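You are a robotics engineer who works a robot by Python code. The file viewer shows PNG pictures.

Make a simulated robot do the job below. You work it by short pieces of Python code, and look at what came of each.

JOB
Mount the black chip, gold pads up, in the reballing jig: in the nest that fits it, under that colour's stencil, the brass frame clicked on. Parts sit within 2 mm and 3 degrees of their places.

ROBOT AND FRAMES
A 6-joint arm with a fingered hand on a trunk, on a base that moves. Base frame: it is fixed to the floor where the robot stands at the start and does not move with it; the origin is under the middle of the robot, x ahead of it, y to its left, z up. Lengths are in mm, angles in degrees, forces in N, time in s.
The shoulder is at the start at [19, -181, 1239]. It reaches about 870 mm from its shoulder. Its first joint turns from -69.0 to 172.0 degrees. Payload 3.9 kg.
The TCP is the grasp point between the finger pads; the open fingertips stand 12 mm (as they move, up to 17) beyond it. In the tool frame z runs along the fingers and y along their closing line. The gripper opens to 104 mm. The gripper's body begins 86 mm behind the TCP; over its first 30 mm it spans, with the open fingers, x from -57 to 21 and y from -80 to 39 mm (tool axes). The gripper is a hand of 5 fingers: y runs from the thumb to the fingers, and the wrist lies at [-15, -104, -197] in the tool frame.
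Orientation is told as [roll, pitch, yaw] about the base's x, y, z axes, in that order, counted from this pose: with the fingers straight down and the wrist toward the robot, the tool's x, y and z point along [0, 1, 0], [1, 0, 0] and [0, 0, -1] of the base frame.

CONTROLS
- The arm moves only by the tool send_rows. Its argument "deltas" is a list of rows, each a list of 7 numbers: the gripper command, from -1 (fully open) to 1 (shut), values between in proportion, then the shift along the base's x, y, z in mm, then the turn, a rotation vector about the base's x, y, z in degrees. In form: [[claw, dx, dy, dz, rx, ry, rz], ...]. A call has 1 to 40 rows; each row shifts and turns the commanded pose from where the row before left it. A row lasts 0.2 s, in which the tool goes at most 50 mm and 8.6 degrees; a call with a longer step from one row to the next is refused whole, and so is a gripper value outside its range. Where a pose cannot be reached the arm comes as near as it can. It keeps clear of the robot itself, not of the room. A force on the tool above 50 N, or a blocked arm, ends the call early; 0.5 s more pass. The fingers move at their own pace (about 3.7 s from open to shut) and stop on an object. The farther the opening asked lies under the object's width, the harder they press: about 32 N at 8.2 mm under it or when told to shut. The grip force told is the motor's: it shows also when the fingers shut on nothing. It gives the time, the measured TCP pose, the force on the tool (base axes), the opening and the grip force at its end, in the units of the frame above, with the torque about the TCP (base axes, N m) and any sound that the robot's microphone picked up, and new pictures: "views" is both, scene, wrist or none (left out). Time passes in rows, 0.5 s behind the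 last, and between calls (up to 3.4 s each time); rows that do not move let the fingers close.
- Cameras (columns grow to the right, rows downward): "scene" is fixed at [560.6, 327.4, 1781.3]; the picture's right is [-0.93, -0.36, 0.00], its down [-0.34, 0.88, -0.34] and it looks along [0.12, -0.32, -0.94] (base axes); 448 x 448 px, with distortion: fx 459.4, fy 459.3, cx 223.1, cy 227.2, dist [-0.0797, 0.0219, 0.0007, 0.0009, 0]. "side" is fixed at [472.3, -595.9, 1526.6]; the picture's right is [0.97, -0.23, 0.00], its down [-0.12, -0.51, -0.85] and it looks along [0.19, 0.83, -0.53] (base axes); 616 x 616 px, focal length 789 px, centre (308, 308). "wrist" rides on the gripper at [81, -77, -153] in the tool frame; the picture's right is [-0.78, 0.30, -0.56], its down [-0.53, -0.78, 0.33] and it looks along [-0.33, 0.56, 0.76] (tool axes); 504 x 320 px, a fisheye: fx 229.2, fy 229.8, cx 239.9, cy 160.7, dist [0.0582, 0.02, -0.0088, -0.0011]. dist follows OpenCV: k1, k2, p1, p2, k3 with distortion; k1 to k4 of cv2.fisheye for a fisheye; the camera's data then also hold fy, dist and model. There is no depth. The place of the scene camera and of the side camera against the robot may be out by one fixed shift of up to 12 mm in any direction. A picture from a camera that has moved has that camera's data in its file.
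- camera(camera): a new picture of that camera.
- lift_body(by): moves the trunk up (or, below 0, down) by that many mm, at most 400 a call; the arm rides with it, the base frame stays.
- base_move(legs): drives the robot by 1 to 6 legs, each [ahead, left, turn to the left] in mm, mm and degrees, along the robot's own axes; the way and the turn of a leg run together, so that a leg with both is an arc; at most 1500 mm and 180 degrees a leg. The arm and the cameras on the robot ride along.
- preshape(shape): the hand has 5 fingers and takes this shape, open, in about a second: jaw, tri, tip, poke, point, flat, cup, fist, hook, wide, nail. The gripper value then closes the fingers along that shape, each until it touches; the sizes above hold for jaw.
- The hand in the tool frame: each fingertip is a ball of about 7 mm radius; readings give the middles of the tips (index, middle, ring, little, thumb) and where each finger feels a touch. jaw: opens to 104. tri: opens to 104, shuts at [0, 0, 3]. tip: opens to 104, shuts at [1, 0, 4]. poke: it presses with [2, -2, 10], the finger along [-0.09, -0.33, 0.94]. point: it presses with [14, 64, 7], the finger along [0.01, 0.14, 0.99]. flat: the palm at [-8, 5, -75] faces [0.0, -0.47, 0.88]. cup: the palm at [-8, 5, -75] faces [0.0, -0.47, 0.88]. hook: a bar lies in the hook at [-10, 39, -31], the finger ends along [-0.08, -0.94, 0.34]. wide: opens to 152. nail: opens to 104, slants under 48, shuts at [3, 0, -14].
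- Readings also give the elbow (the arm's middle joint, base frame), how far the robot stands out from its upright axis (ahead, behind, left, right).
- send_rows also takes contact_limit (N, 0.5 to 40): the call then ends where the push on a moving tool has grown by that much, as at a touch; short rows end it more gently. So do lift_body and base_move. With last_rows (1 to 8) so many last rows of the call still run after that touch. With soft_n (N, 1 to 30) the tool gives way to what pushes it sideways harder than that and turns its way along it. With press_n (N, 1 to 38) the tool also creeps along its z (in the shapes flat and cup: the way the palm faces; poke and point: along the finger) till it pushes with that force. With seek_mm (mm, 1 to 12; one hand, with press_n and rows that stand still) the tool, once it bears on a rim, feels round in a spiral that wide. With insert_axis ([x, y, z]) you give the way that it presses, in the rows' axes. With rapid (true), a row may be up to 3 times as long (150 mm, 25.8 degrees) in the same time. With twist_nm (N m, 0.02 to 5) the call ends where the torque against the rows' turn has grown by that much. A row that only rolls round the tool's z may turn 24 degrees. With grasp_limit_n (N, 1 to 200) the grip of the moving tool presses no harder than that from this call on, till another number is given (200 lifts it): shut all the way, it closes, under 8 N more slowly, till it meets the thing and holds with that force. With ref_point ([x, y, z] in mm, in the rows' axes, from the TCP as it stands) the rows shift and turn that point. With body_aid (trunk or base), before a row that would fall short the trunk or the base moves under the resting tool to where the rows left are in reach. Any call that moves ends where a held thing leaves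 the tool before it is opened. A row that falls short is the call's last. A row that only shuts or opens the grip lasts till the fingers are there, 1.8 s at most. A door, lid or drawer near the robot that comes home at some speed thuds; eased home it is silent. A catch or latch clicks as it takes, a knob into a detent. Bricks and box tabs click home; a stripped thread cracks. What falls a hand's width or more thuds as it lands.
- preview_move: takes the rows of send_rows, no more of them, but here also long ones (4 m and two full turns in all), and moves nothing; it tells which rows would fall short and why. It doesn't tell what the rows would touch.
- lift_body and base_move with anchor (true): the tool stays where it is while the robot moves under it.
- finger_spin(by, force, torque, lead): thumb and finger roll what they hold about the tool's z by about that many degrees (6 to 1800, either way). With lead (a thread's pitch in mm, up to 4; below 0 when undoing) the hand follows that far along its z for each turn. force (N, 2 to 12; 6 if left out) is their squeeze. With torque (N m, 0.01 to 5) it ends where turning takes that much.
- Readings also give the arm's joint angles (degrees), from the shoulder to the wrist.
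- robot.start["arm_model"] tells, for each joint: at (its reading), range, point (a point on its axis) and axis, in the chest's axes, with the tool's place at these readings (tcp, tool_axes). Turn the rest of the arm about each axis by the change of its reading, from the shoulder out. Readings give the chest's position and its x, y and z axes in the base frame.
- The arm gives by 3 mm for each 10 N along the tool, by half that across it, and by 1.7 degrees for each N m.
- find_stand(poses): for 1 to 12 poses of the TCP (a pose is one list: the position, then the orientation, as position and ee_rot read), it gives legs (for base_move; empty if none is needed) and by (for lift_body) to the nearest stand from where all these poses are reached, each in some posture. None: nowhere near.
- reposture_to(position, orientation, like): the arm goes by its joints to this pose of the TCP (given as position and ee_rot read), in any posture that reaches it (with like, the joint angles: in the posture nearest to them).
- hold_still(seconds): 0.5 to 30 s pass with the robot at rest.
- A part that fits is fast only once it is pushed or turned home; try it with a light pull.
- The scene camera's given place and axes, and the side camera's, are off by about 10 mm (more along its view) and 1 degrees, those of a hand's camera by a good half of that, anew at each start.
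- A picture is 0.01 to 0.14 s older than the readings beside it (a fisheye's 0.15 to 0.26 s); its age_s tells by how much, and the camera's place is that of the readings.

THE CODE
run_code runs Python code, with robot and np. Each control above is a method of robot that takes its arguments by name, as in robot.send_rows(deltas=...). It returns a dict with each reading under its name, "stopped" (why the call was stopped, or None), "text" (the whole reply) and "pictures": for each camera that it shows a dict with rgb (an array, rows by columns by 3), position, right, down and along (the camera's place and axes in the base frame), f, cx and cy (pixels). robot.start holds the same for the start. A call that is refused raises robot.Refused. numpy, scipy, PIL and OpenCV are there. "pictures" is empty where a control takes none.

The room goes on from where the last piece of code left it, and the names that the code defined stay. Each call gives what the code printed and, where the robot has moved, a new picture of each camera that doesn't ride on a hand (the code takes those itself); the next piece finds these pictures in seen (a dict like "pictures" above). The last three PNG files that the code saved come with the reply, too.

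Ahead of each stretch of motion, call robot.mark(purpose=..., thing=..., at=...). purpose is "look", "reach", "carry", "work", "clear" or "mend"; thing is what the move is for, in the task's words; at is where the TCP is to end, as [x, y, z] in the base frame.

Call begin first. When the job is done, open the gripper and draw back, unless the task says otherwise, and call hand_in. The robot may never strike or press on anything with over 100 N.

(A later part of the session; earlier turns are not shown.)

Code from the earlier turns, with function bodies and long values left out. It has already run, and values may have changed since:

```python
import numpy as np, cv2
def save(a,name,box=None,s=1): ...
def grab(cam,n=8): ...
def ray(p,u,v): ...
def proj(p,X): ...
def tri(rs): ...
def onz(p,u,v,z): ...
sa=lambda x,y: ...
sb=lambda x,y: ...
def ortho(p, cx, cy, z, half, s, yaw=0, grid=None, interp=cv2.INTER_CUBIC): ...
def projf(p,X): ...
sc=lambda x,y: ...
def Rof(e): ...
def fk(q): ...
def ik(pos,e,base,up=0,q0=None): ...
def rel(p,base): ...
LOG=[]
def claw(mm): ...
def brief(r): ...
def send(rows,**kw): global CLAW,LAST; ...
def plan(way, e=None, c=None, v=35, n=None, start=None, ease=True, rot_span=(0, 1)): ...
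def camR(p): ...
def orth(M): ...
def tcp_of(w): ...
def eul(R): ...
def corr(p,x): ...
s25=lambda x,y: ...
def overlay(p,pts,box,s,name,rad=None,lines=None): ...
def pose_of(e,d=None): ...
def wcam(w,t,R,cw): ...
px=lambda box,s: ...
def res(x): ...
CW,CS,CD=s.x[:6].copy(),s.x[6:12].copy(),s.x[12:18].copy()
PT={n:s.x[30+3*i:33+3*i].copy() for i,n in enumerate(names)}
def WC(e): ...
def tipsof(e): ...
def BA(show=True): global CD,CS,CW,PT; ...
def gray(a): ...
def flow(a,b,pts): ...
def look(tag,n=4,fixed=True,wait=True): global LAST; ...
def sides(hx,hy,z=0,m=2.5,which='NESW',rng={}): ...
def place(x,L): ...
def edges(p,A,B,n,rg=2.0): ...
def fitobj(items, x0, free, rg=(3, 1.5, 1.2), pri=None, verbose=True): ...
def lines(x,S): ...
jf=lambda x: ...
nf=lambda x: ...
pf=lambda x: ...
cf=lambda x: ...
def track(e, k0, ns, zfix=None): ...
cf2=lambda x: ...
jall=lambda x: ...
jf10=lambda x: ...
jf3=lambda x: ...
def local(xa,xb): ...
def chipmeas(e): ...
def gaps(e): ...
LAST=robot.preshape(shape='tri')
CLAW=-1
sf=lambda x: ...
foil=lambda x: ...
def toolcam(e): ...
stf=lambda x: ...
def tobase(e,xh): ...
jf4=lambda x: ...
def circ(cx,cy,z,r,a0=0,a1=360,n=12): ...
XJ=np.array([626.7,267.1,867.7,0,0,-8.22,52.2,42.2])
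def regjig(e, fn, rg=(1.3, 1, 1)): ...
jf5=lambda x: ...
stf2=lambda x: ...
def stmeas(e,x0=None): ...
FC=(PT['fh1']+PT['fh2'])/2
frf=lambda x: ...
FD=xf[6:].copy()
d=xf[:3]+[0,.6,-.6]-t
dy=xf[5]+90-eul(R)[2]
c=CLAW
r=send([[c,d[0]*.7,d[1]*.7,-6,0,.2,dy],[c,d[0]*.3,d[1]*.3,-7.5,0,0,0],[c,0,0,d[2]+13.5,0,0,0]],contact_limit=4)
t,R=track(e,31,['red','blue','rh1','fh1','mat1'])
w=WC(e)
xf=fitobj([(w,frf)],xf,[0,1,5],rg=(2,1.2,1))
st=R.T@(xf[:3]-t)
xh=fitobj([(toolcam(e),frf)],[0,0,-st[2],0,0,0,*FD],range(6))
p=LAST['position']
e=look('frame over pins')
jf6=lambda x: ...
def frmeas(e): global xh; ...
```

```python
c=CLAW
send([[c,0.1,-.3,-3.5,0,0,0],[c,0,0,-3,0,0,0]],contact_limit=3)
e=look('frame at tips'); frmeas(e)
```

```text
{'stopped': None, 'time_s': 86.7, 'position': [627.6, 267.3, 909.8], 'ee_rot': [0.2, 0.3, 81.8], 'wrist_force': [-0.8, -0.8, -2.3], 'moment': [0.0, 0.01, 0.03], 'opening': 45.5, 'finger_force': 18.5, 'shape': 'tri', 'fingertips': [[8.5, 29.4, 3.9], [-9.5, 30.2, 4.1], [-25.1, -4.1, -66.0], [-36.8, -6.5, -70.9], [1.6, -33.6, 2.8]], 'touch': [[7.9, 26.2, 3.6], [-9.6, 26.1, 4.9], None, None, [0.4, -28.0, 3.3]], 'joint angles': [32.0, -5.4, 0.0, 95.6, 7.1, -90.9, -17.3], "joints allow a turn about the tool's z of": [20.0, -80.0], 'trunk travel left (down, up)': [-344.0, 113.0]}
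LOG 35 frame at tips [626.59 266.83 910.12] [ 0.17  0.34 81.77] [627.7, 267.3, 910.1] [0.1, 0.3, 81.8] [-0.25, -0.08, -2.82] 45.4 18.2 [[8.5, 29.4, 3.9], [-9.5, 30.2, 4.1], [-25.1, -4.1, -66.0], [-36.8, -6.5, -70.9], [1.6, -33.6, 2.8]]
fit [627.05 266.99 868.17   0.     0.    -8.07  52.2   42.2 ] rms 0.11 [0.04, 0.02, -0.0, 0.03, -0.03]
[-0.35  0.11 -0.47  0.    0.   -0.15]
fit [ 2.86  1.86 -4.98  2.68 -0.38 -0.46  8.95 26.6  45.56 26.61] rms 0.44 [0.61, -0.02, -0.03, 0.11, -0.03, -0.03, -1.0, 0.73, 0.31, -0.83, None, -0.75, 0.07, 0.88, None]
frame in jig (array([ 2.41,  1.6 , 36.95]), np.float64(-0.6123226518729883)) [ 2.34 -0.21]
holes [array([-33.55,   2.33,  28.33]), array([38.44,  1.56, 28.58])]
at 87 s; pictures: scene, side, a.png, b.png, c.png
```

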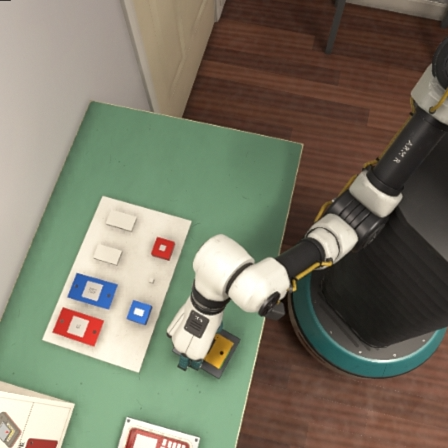

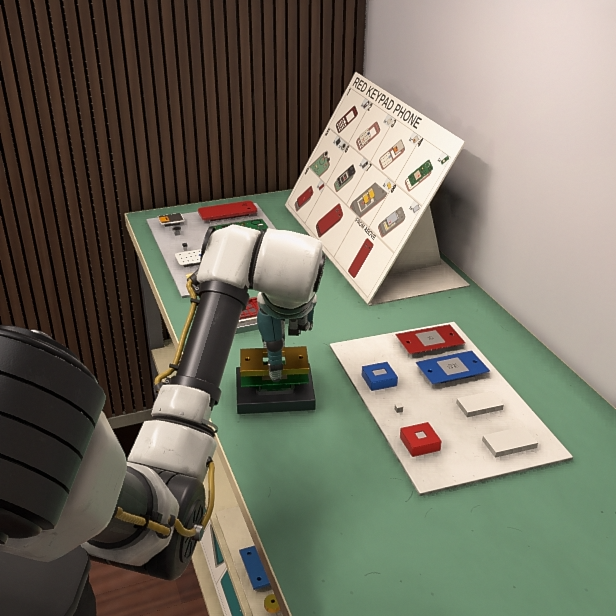

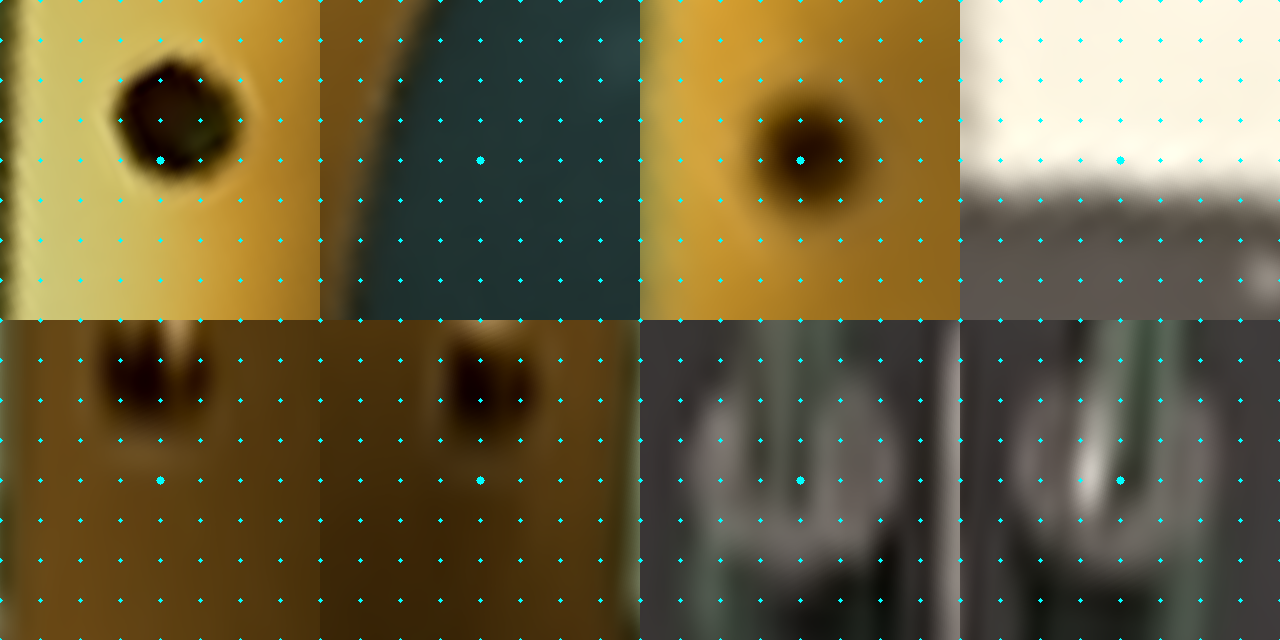

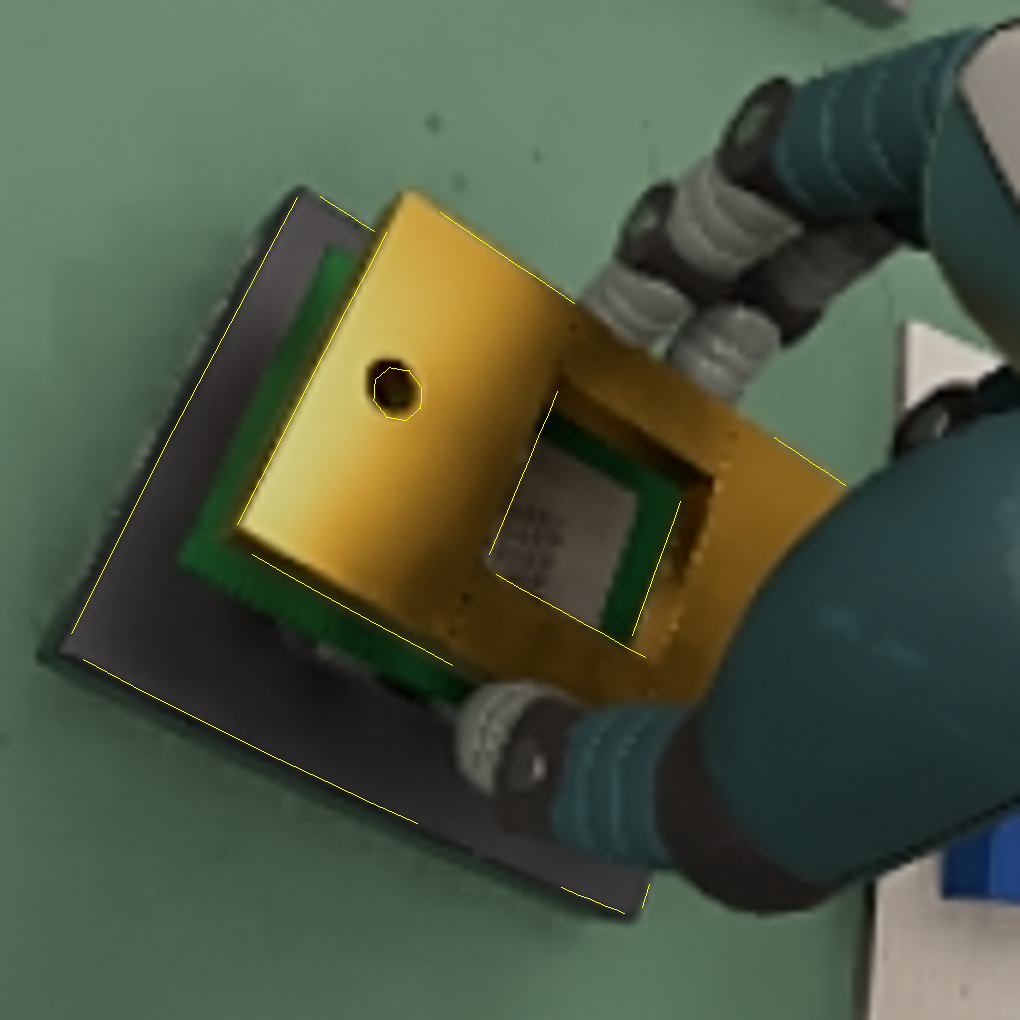

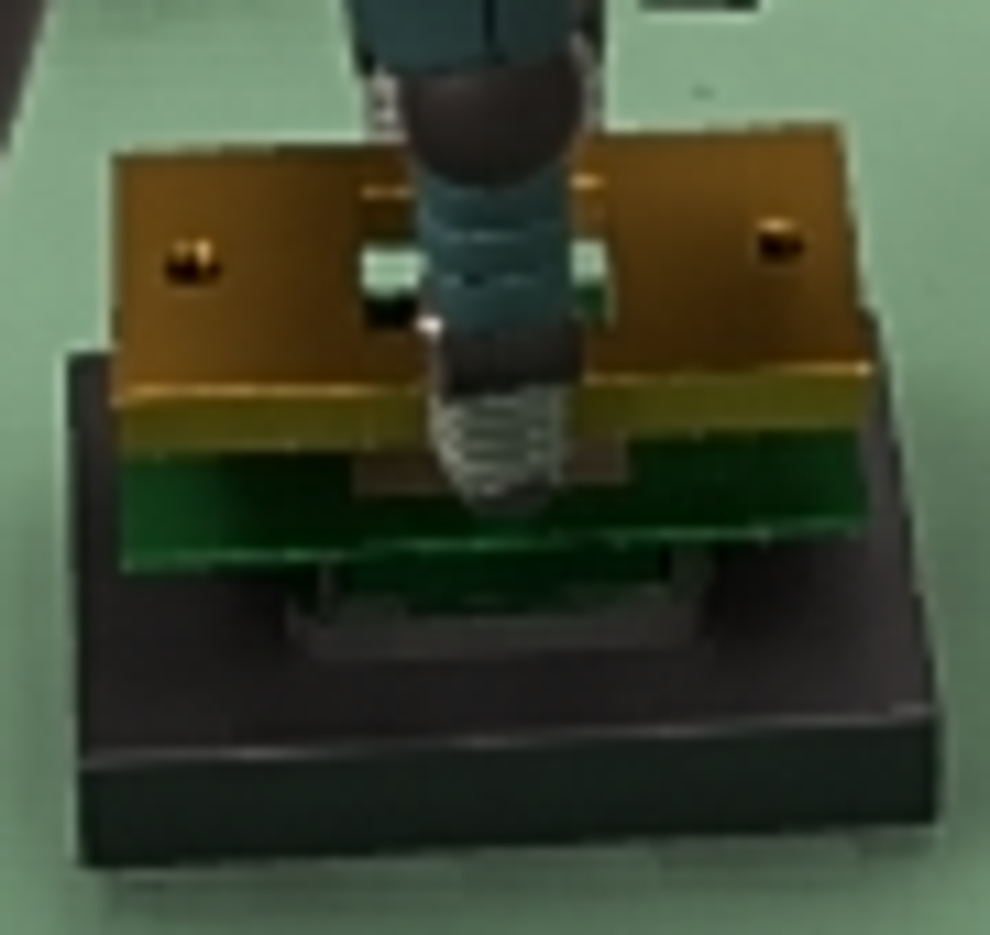

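```python
c=CLAW
r=send([[c,0,-.3,-1.5,0,0,0]]+[[c,0,0,-1.5,0,0,0]]*9,contact_limit=6)
print(r['text'])
frt=lambda x:sides(15,15,m=2,which='WS')+sides(45,x[7],which='N',rng={'N':[(-42,-18),(22,38)]})+sides(44.6,26,which='W')
def frmeas(e):
    print(regjig(e,jf6)); w=WC(e); t,R=pose_of(e,e['dp'])
    xi=tobase(e,np.r_[.3,0,-.4,0,0,.3,FD])
    x3=fitobj([(w,frt)],xi,[0,1,2,5],rg=(2,1.2,1)); print('frame in jig',local(XJ,x3),'nominal',local(XJ,xi))
    overlay(w,[],(140,120,310,290),6,'b.png',7,lines(x3,frt(x3))+lines(XJ,jf6(XJ)))
    save(e['d']['rgb'],'c.png',(230,335,320,420),11)
e=look('frame on pins'); print(LAST.get('touch')); frmeas(e)
```

```text
{'stopped': None, 'time_s': 89.5, 'position': [625.8, 267.6, 895.0], 'ee_rot': [0.2, 0.2, 81.7], 'wrist_force': [-1.0, -1.3, 1.5], 'moment': [0.04, -0.03, -0.04], 'opening': 45.4, 'finger_force': 18.3, 'shape': 'tri', 'fingertips': [[8.5, 29.4, 3.9], [-9.5, 30.2, 4.1], [-25.1, -4.1, -66.0], [-36.8, -6.5, -70.9], [-0.6, -32.7, 2.8]], 'touch': [[7.4, 24.4, 4.2], [-9.7, 25.5, 4.0], None, None, [-0.6, -28.3, 4.0]], 'joint angles': [31.1, -5.3, 0.0, 94.3, 7.1, -88.5, -17.7], "joints allow a turn about the tool's z of": [20.0, -100.0], 'trunk travel left (down, up)': [-344.0, 113.0]}
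time_s: 89.5
position: [625.8, 267.6, 895.0]
ee_rot: [0.2, 0.2, 81.7]
wrist_force: [-1.0, -1.3, 1.5]
moment: [0.04, -0.03, -0.04]
opening: 45.4
finger_force: 18.3
shape: tri
fingertips: [[8.5, 29.4, 3.9], [-9.5, 30.2, 4.1], [-25.1, -4.1, -66.0], [-36.8, -6.5, -70.9], [-0.6, -32.7, 2.8]]
touch: [[7.4, 24.4, 4.2], [-9.7, 25.5, 4.0], -, -, [-0.6, -28.3, 4.0]]
joint angles: [31.1, -5.3, 0.0, 94.3, 7.1, -88.5, -17.7]
elbow: [435.6, -48.8, 965.9]
joints allow a turn about the tool's z of: [20.0, -100.0]
trunk travel left (down, up): [-344.0, 113.0]
robot x, y, heading: [201.7, -156.9, 60.7]
stands out: [641.0, 301.0, 284.0, 284.0]
chest position: [198.9, -172.8, 1239.4]
chest axes: [[0.4871, 0.8726, -0.0363], [-0.8731, 0.4875, 0.0017], [0.0192, 0.0309, 0.9993]]
LOG 36 frame on pins [625.72 267.28 895.72] [ 0.23  0.33 81.77] [626.0, 267.5, 894.8] [0.2, 0.3, 81.7] [-0.39, -1.24, 2.41] 45.7 18.1 [[8.5, 29.4, 3.9], [-9.5, 30.2, 4.1], [-25.1, -4.1, -66.0], [-36.8, -6.5, -70.9], [-0.6, -32.7, 2.8]]
[[8.7, 26.0, 4.4], [-8.9, 25.6, 5.0], None, None, [0.2, -29.7, 3.2]]
fit [626.12 266.33 867.38   0.     0.    -8.12  52.2   42.2 ] rms 0.14 [-0.08, -0.03, -0.0, 0.11, 0.0]
[ 0.58  0.77  0.32  0.    0.   -0.1 ]
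fit [625.12 266.59 897.66  -0.33   0.23  -7.71   8.95  26.6   45.56  26.61] rms 0.39 [-0.8, 0.26, -0.34, -0.09, 0.11]
frame in jig (array([-1.5 , -0.73, 29.96]), np.float64(0.5065566733544085)) nominal (array([-0.24,  0.89, 27.94]), np.float64(0.18948628622406716))
at 90 s; pictures: scene, side, b.png, c.png
```

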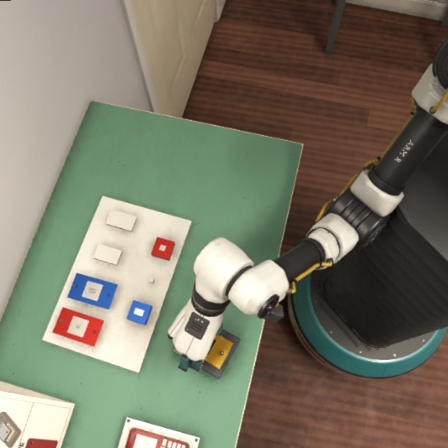

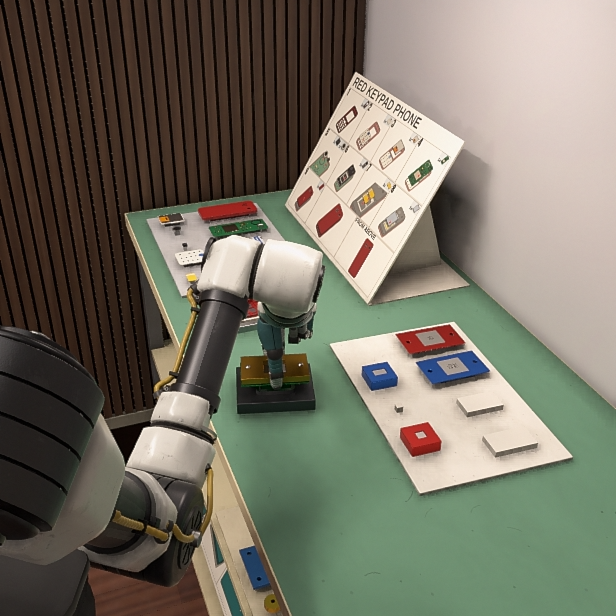

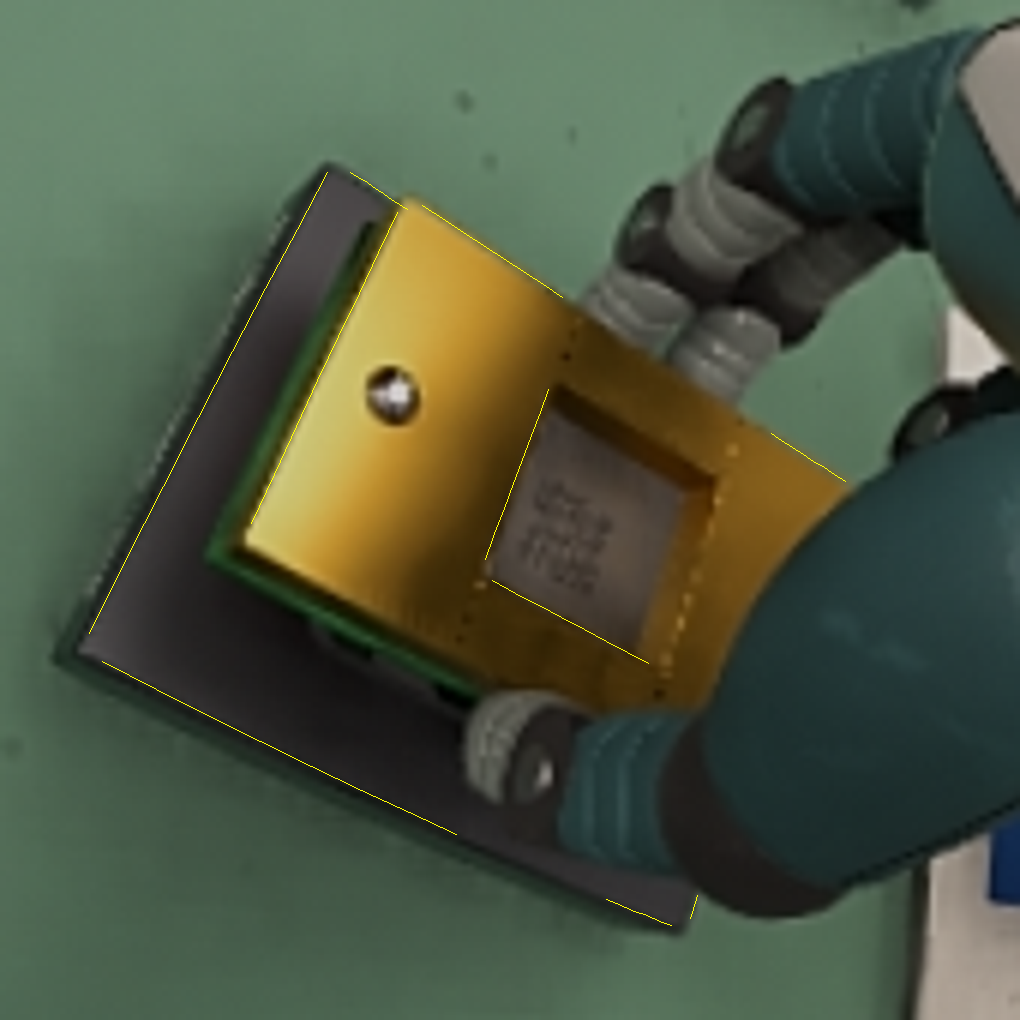

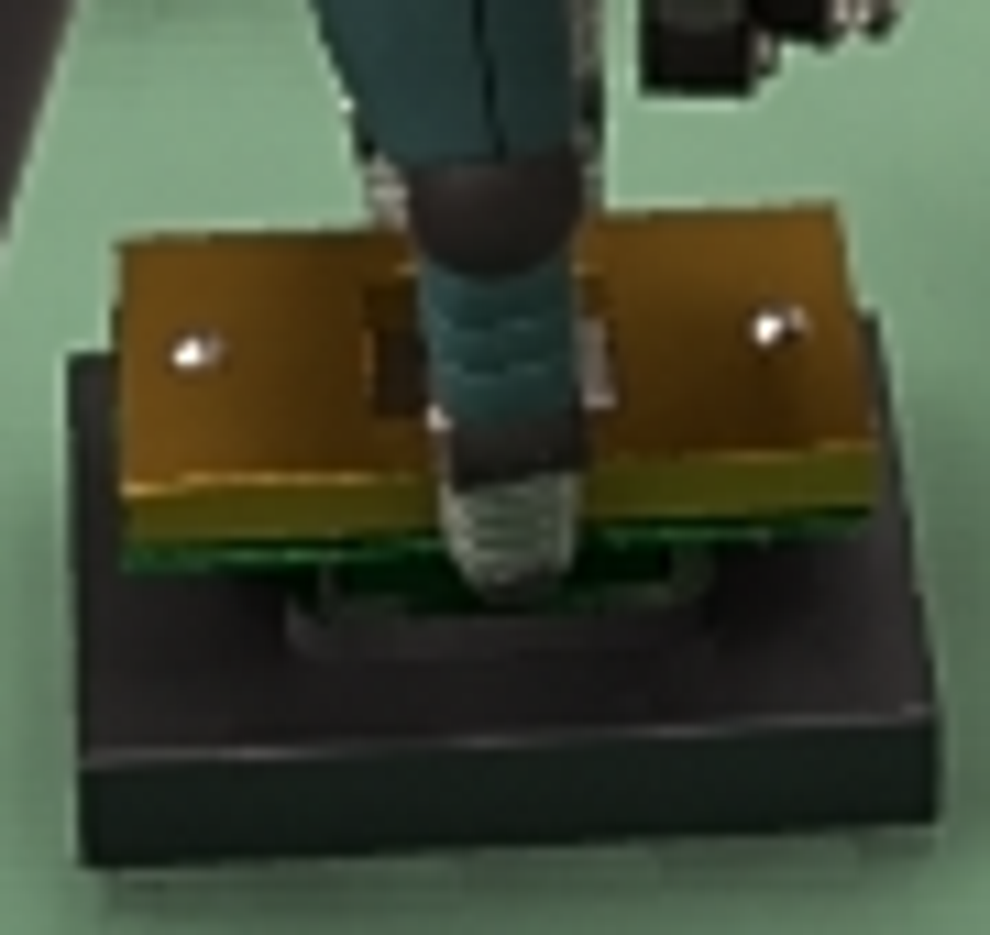

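```python
robot.mark(purpose='work',thing='brass frame',at=[626,267,893])
c=claw(32)
r=send([[c,0,-.3,0,0,0,0]]+[[c,0,0,0,0,0,0]]*6,press_n=12,grasp_limit_n=28)
print(r['text'])
e=look('frame pressed'); print(LAST['text']); frmeas(e)
```

```text
{'stopped': None, 'time_s': 92.1, 'position': [626.3, 267.8, 894.9], 'ee_rot': [0.2, 0.0, 81.8], 'wrist_force': [-2.3, -1.5, 8.2], 'mean force': [-1.34, -1.75, 8.73], 'moment': [-0.03, 0.03, -0.02], 'opening': 42.6, 'finger_force': 27.7, 'shape': 'tri', 'fingertips': [[8.8, 28.3, 4.0], [-8.5, 29.2, 3.4], [-25.1, -4.1, -66.0], [-36.8, -6.5, -70.9], [-0.6, -32.7, 2.8]], 'touch': [[8.8, 25.3, 3.8], [-8.8, 24.9, 3.3], None, None, [-0.5, -28.9, 2.5]], 'joint angles': [30.9, -5.2, 0.0, 94.1, 7.3, -88.0, -17.7], "joints allow a turn about the tool's z of": [20.0, -100.0], 'trunk travel left (down, up)': [-344.0, 113.0], 'heard': 'snap'}
time_s: 92.1
position: [626.3, 267.8, 894.9]
ee_rot: [0.2, 0.0, 81.8]
wrist_force: [-2.3, -1.5, 8.2]
mean force: [-1.34, -1.75, 8.73]
moment: [-0.03, 0.03, -0.02]
opening: 42.6
finger_force: 27.7
shape: tri
fingertips: [[8.8, 28.3, 4.0], [-8.5, 29.2, 3.4], [-25.1, -4.1, -66.0], [-36.8, -6.5, -70.9], [-0.6, -32.7, 2.8]]
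touch: [[8.8, 25.3, 3.8], [-8.8, 24.9, 3.3], -, -, [-0.5, -28.9, 2.5]]
joint angles: [30.9, -5.2, 0.0, 94.1, 7.3, -88.0, -17.7]
elbow: [437.2, -53.9, 964.6]
joints allow a turn about the tool's z of: [20.0, -100.0]
trunk travel left (down, up): [-344.0, 113.0]
robot x, y, heading: [201.7, -156.9, 60.7]
stands out: [641.0, 301.0, 284.0, 284.0]
chest position: [198.3, -173.0, 1240.4]
chest axes: [[0.4872, 0.8726, -0.0354], [-0.8731, 0.4875, 0.0014], [0.0185, 0.0302, 0.9994]]
heard: snap
LOG 37 frame pressed [626.32 267.5  894.79] [ 0.22 -0.01 81.78] [626.4, 267.8, 894.9] [0.2, 0.0, 81.8] [-1.58, -1.62, 8.14] 42.6 27.7 [[8.8, 28.3, 4.0], [-8.5, 29.2, 3.4], [-25.1, -4.1, -66.0], [-36.8, -6.5, -70.9], [-0.6, -32.7, 2.8]]
time_s: 92.6
position: [626.4, 267.8, 894.9]
ee_rot: [0.2, 0.0, 81.8]
wrist_force: [-2.3, -1.7, 7.2]
mean force: [-1.58, -1.62, 8.14]
moment: [-0.03, 0.02, 0.0]
opening: 42.6
finger_force: 27.7
shape: tri
fingertips: [[8.8, 28.3, 4.0], [-8.5, 29.2, 3.4], [-25.1, -4.1, -66.0], [-36.8, -6.5, -70.9], [-0.6, -32.7, 2.8]]
touch: [[10.3, 25.3, 4.4], [-9.0, 25.0, 2.6], -, -, [0.5, -29.0, 2.9]]
joint angles: [30.9, -5.2, 0.0, 94.1, 7.3, -88.0, -17.7]
elbow: [437.2, -53.9, 964.6]
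trunk travel left (down, up): [-344.0, 113.0]
robot x, y, heading: [201.7, -156.9, 60.7]
stands out: [641.0, 301.0, 284.0, 284.0]
chest position: [198.3, -173.0, 1240.4]
chest axes: [[0.4872, 0.8726, -0.0353], [-0.8731, 0.4875, 0.0014], [0.0184, 0.0302, 0.9994]]
fit [626.72 266.73 867.71   0.     0.    -8.13  52.2   42.2 ] rms 0.13 [-0.0, -0.02, -0.0, 0.1, 0.01]
[-0.01  0.37 -0.01  0.    0.   -0.09]
fit [624.46 265.61 897.85   0.01   0.22  -7.87   8.95  26.6   45.56  26.61] rms 0.39 [-0.61, 0.43, -0.25, -0.2, 0.1]
frame in jig (array([-2.01, -1.8 , 30.15]), np.float64(0.3495634447402791)) nominal (array([-0.2 ,  0.71, 26.68]), np.float64(0.20464415693446014))
at 93 s; pictures: scene, side, b.png, c.png
```

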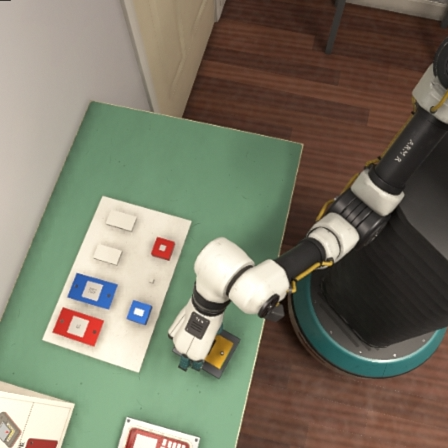

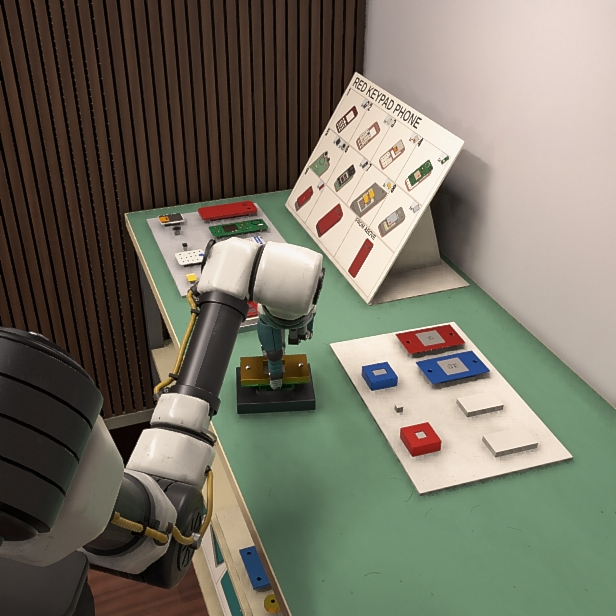

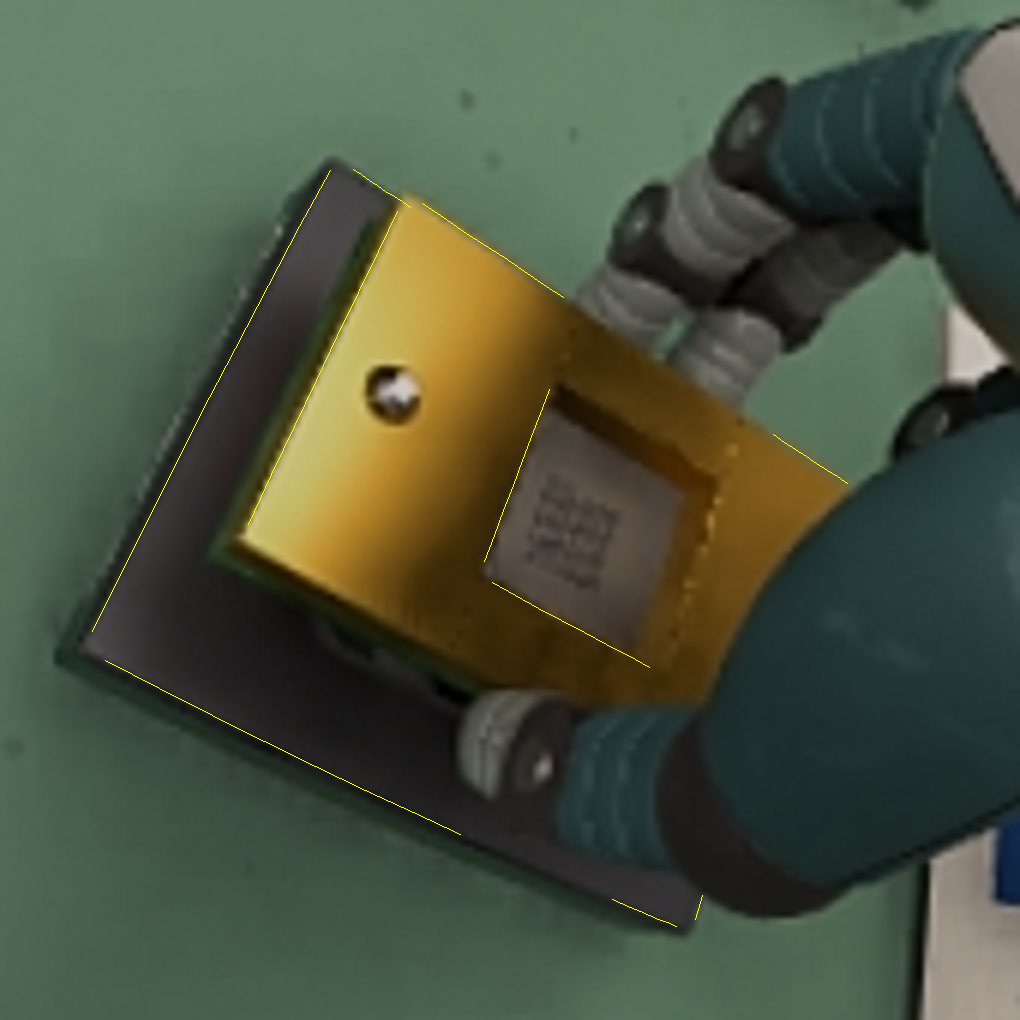

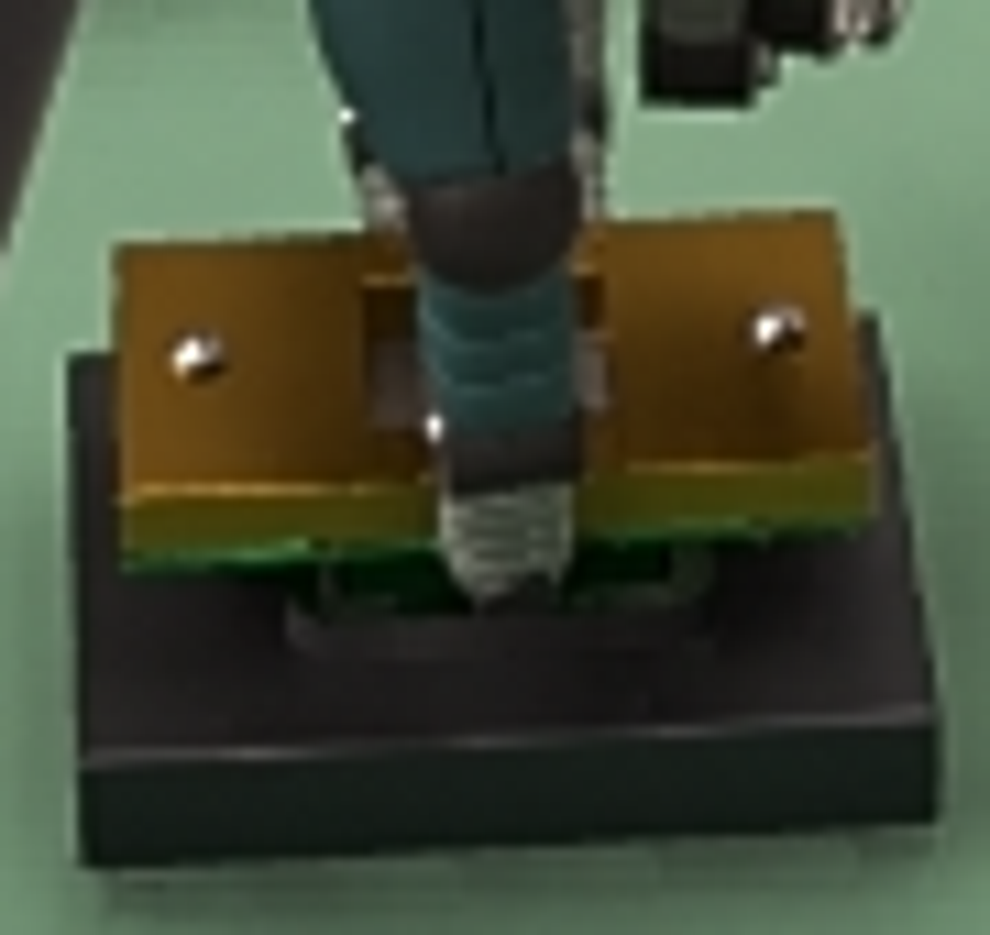

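```python
robot.mark(purpose='work',thing='brass frame',at=[626,267.5,895.5])
c=CLAW
r=send([[c,0,0,1.05,0,0,0]]*4+[[c,0,0,0,0,0,0]]*2)
e=look('frame pulled'); print(LAST.get('heard')); frmeas(e)
```

```text
{'stopped': None, 'time_s': 93.9, 'position': [626.1, 268.0, 895.1], 'ee_rot': [0.3, 0.3, 81.9], 'wrist_force': [-0.5, -3.0, 4.1], 'mean force': [-1.1, -2.82, 3.45], 'moment': [0.02, -0.03, 0.05], 'opening': 42.0, 'finger_force': 28.1, 'shape': 'tri', 'fingertips': [[7.8, 29.0, 4.2], [-8.5, 29.2, 3.4], [-25.1, -4.1, -66.0], [-36.8, -6.5, -70.9], [-0.2, -34.0, 2.8]], 'touch': [[8.2, 24.8, 3.7], [-9.2, 25.0, 2.4], None, None, [-0.2, -28.9, 3.0]], 'joint angles': [31.0, -5.3, 0.0, 94.1, 7.2, -88.3, -17.8], "joints allow a turn about the tool's z of": [20.0, -100.0], 'trunk travel left (down, up)': [-344.0, 113.0]}
LOG 38 frame pulled [625.95 268.17 895.34] [ 0.29  0.24 81.86] [626.1, 268.0, 895.1] [0.3, 0.3, 81.9] [-0.82, -2.97, 3.67] 41.9 28.0 [[7.8, 29.0, 4.2], [-8.5, 29.2, 3.4], [-25.1, -4.1, -66.0], [-36.8, -6.5, -70.9], [-0.2, -34.0, 2.8]]
None
fit [626.62 267.2  868.     0.     0.    -8.16  52.2   42.2 ] rms 0.13 [-0.0, -0.05, -0.02, 0.11, -0.0]
[ 0.08 -0.09 -0.3   0.    0.   -0.06]
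fit [624.43 265.71 897.89  -0.23   0.29  -7.95   8.95  26.6   45.56  26.61] rms 0.39 [-0.63, 0.37, -0.34, -0.14, 0.15]
frame in jig (array([-2.05, -1.7 , 30.19]), np.float64(0.26636317980684865)) nominal (array([-0.5 ,  0.87, 26.94]), np.float64(0.3203302537385184))
at 94 s; pictures: scene, side, b.png, c.png
```

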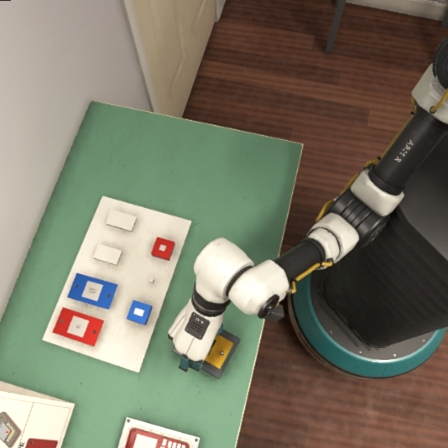

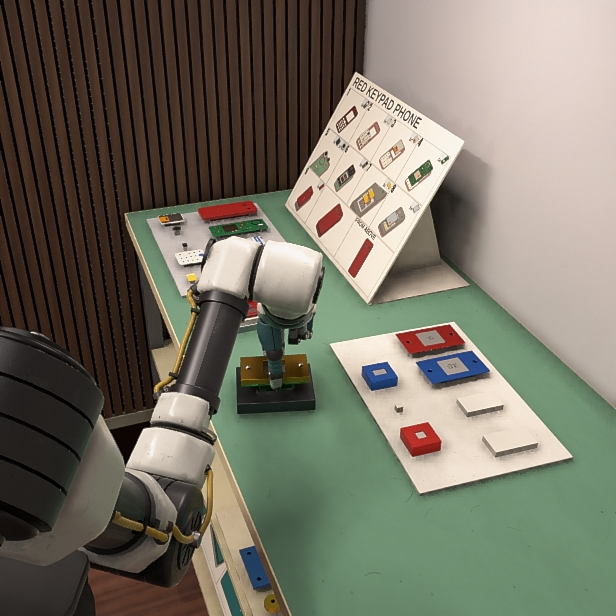

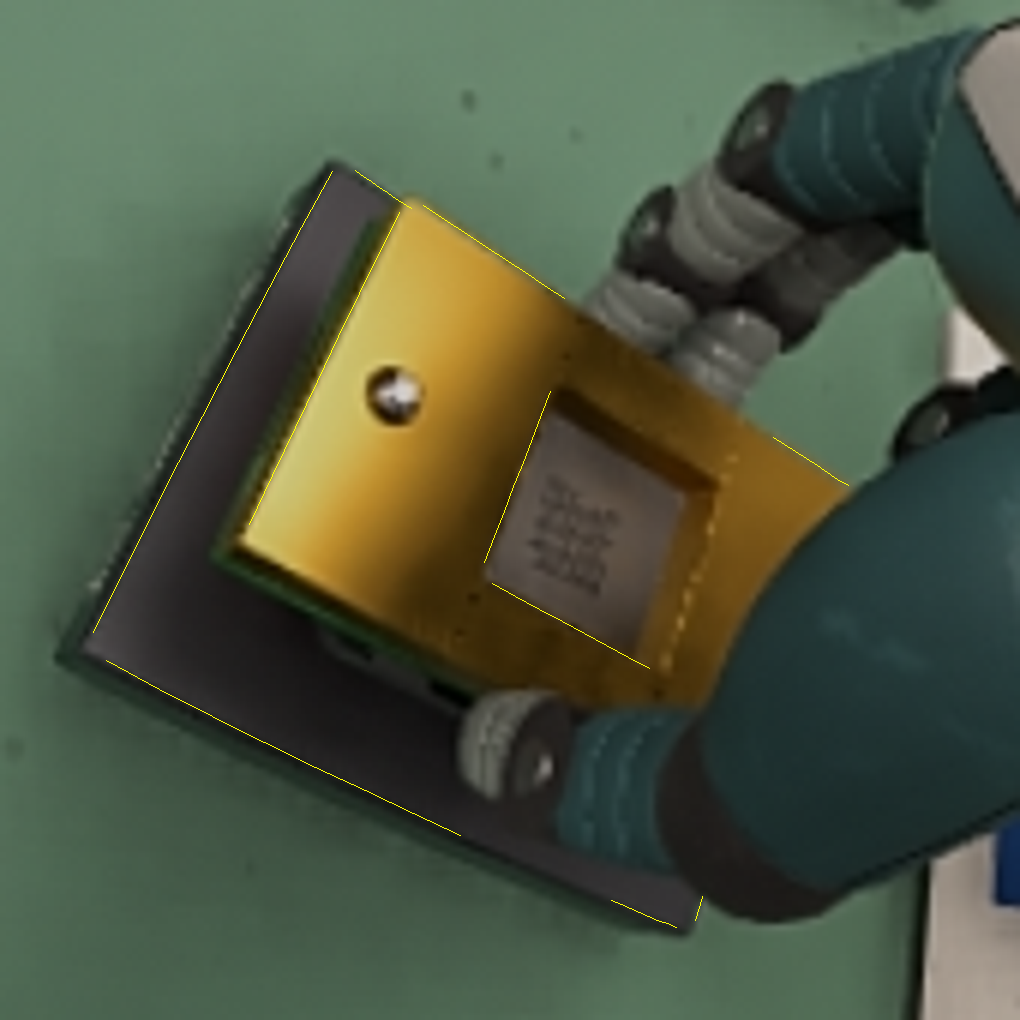

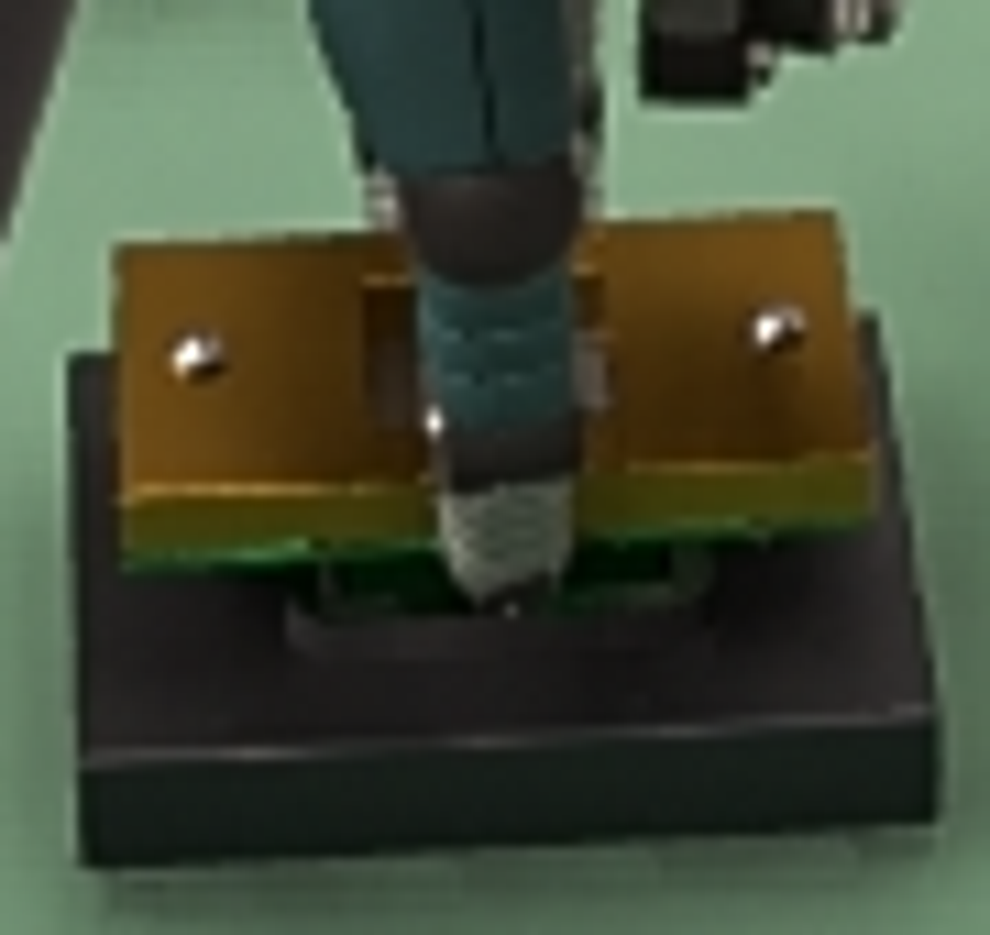

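```python
c=CLAW
r=send([[c,0,-.12,1.0,0,0,0]]*3+[[c,0,0,0,0,0,0]]*2)
e=look('frame pulled 2'); print(LAST.get('heard')); frmeas(e)
print(flow(LOG[37]['d']['rgb'],e['d']['rgb'],[(241,358),(305,355),(307,377)]))
```

```text
{'stopped': None, 'time_s': 95.5, 'position': [627.2, 266.9, 894.6], 'ee_rot': [0.4, 0.3, 81.9], 'wrist_force': [0.9, 2.5, -3.6], 'mean force': [0.37, 2.29, -2.53], 'moment': [0.05, 0.02, 0.06], 'opening': 42.0, 'finger_force': 28.0, 'shape': 'tri', 'fingertips': [[7.8, 30.6, 3.4], [-9.4, 29.3, 3.4], [-25.1, -4.1, -66.0], [-36.8, -6.5, -70.9], [-0.5, -32.3, 3.3]], 'touch': [[7.1, 25.7, 3.5], [-9.0, 25.7, 3.2], None, None, [0.6, -27.4, 2.9]], 'joint angles': [30.7, -5.3, 0.0, 94.9, 7.3, -88.7, -17.7], "joints allow a turn about the tool's z of": [20.0, -100.0], 'trunk travel left (down, up)': [-344.0, 113.0]}
LOG 39 frame pulled 2 [626.56 266.62 895.32] [ 0.35  0.28 81.9 ] [627.3, 266.8, 894.6] [0.4, 0.3, 81.9] [0.17, 2.44, -2.93] 42.0 28.6 [[7.8, 30.6, 3.4], [-9.4, 29.3, 3.4], [-25.1, -4.1, -66.0], [-36.8, -6.5, -70.9], [-0.5, -32.3, 3.3]]
None
fit [625.56 266.71 867.59   0.     0.    -7.95  52.2   42.2 ] rms 0.18 [0.0, None, 0.0, -0.11, -0.0]
[ 1.14  0.39  0.11  0.    0.   -0.27]
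fit [626.39 265.68 897.37  -0.27   0.35  -8.09   8.95  26.6   45.56  26.61] rms 0.38 [-0.72, 0.21, -0.35, -0.11, 0.14]
frame in jig (array([-0.11, -1.45, 29.67]), np.float64(0.12932524124312472)) nominal (array([ 1.3 ,  0.05, 27.32]), np.float64(0.14338582144580947))
[[ 0.03 -0.05]
 [ 0.01 -0.  ]
 [-0.02 -0.04]]
at 96 s; pictures: scene, side, b.png, c.png
```

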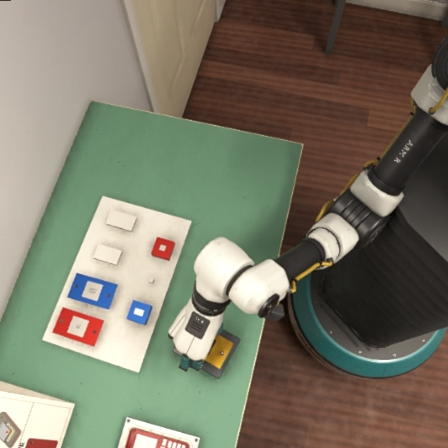

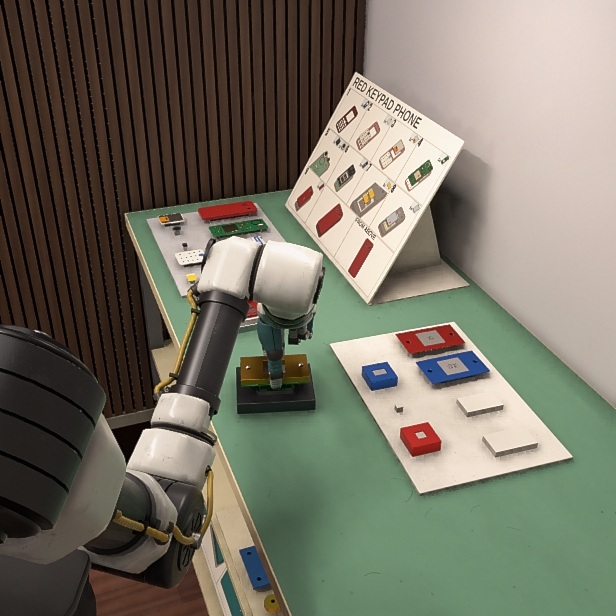

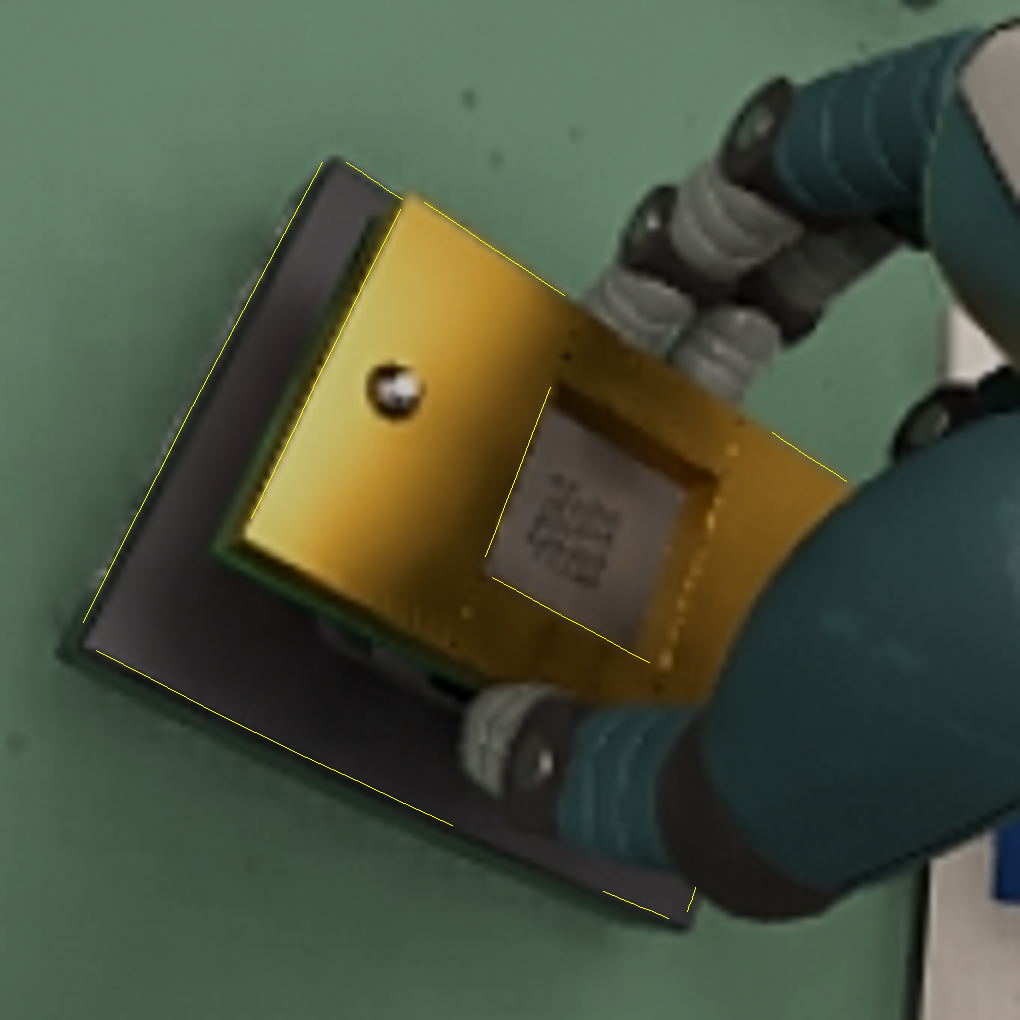

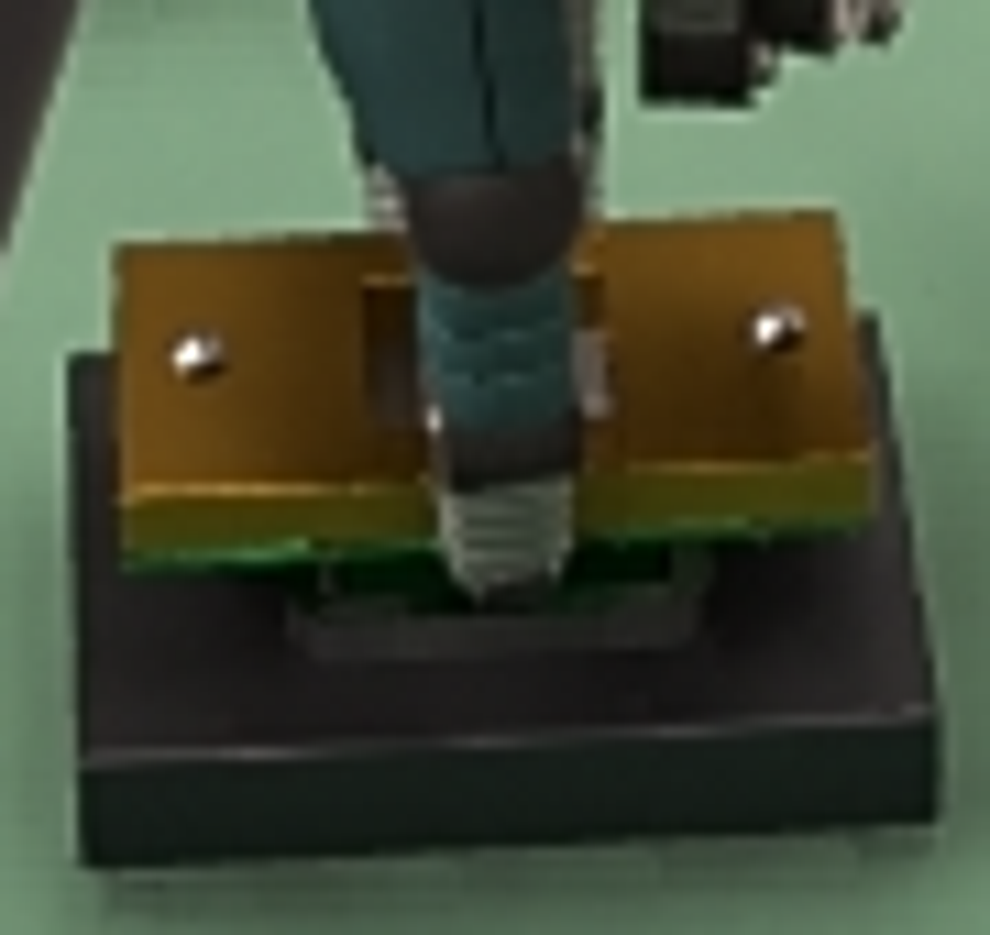

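```python
c=CLAW
r=send([[c,0,.1,.7,0,0,0]]*2+[[c,0,0,0,0,0,0]]*2)
e=look('frame pulled 3'); print(LAST.get('heard'))
print(flow(LOG[37]['d']['rgb'],e['d']['rgb'],[(241,358),(305,355),(307,377)]))
```

```text
{'stopped': None, 'time_s': 96.9, 'position': [627.3, 266.6, 895.0], 'ee_rot': [0.4, 0.3, 81.8], 'wrist_force': [2.4, 1.6, -7.3], 'mean force': [0.53, 2.11, -6.76], 'moment': [0.06, -0.03, 0.02], 'opening': 42.0, 'finger_force': 28.2, 'shape': 'tri', 'fingertips': [[7.8, 30.6, 3.4], [-9.4, 29.3, 3.4], [-25.1, -4.1, -66.0], [-36.8, -6.5, -70.9], [-0.5, -32.3, 3.3]], 'touch': [[7.7, 25.8, 3.6], [-8.2, 26.4, 2.5], None, None, [0.7, -28.1, 3.6]], 'joint angles': [30.7, -5.4, 0.0, 95.1, 7.1, -88.8, -17.7], "joints allow a turn about the tool's z of": [20.0, -100.0], 'trunk travel left (down, up)': [-344.0, 113.0]}
LOG 40 frame pulled 3 [626.46 266.82 895.3 ] [ 0.32  0.23 81.73] [627.3, 266.6, 895.0] [0.3, 0.3, 81.8] [1.18, 2.22, -7.37] 42.0 27.6 [[7.8, 30.6, 3.4], [-9.4, 29.3, 3.4], [-25.1, -4.1, -66.0], [-36.8, -6.5, -70.9], [-0.5, -32.3, 3.3]]
None
[[-0.07 -0.05]
 [ 0.    0.01]
 [-0.02 -0.02]]
at 97 s; pictures: scene, side
```

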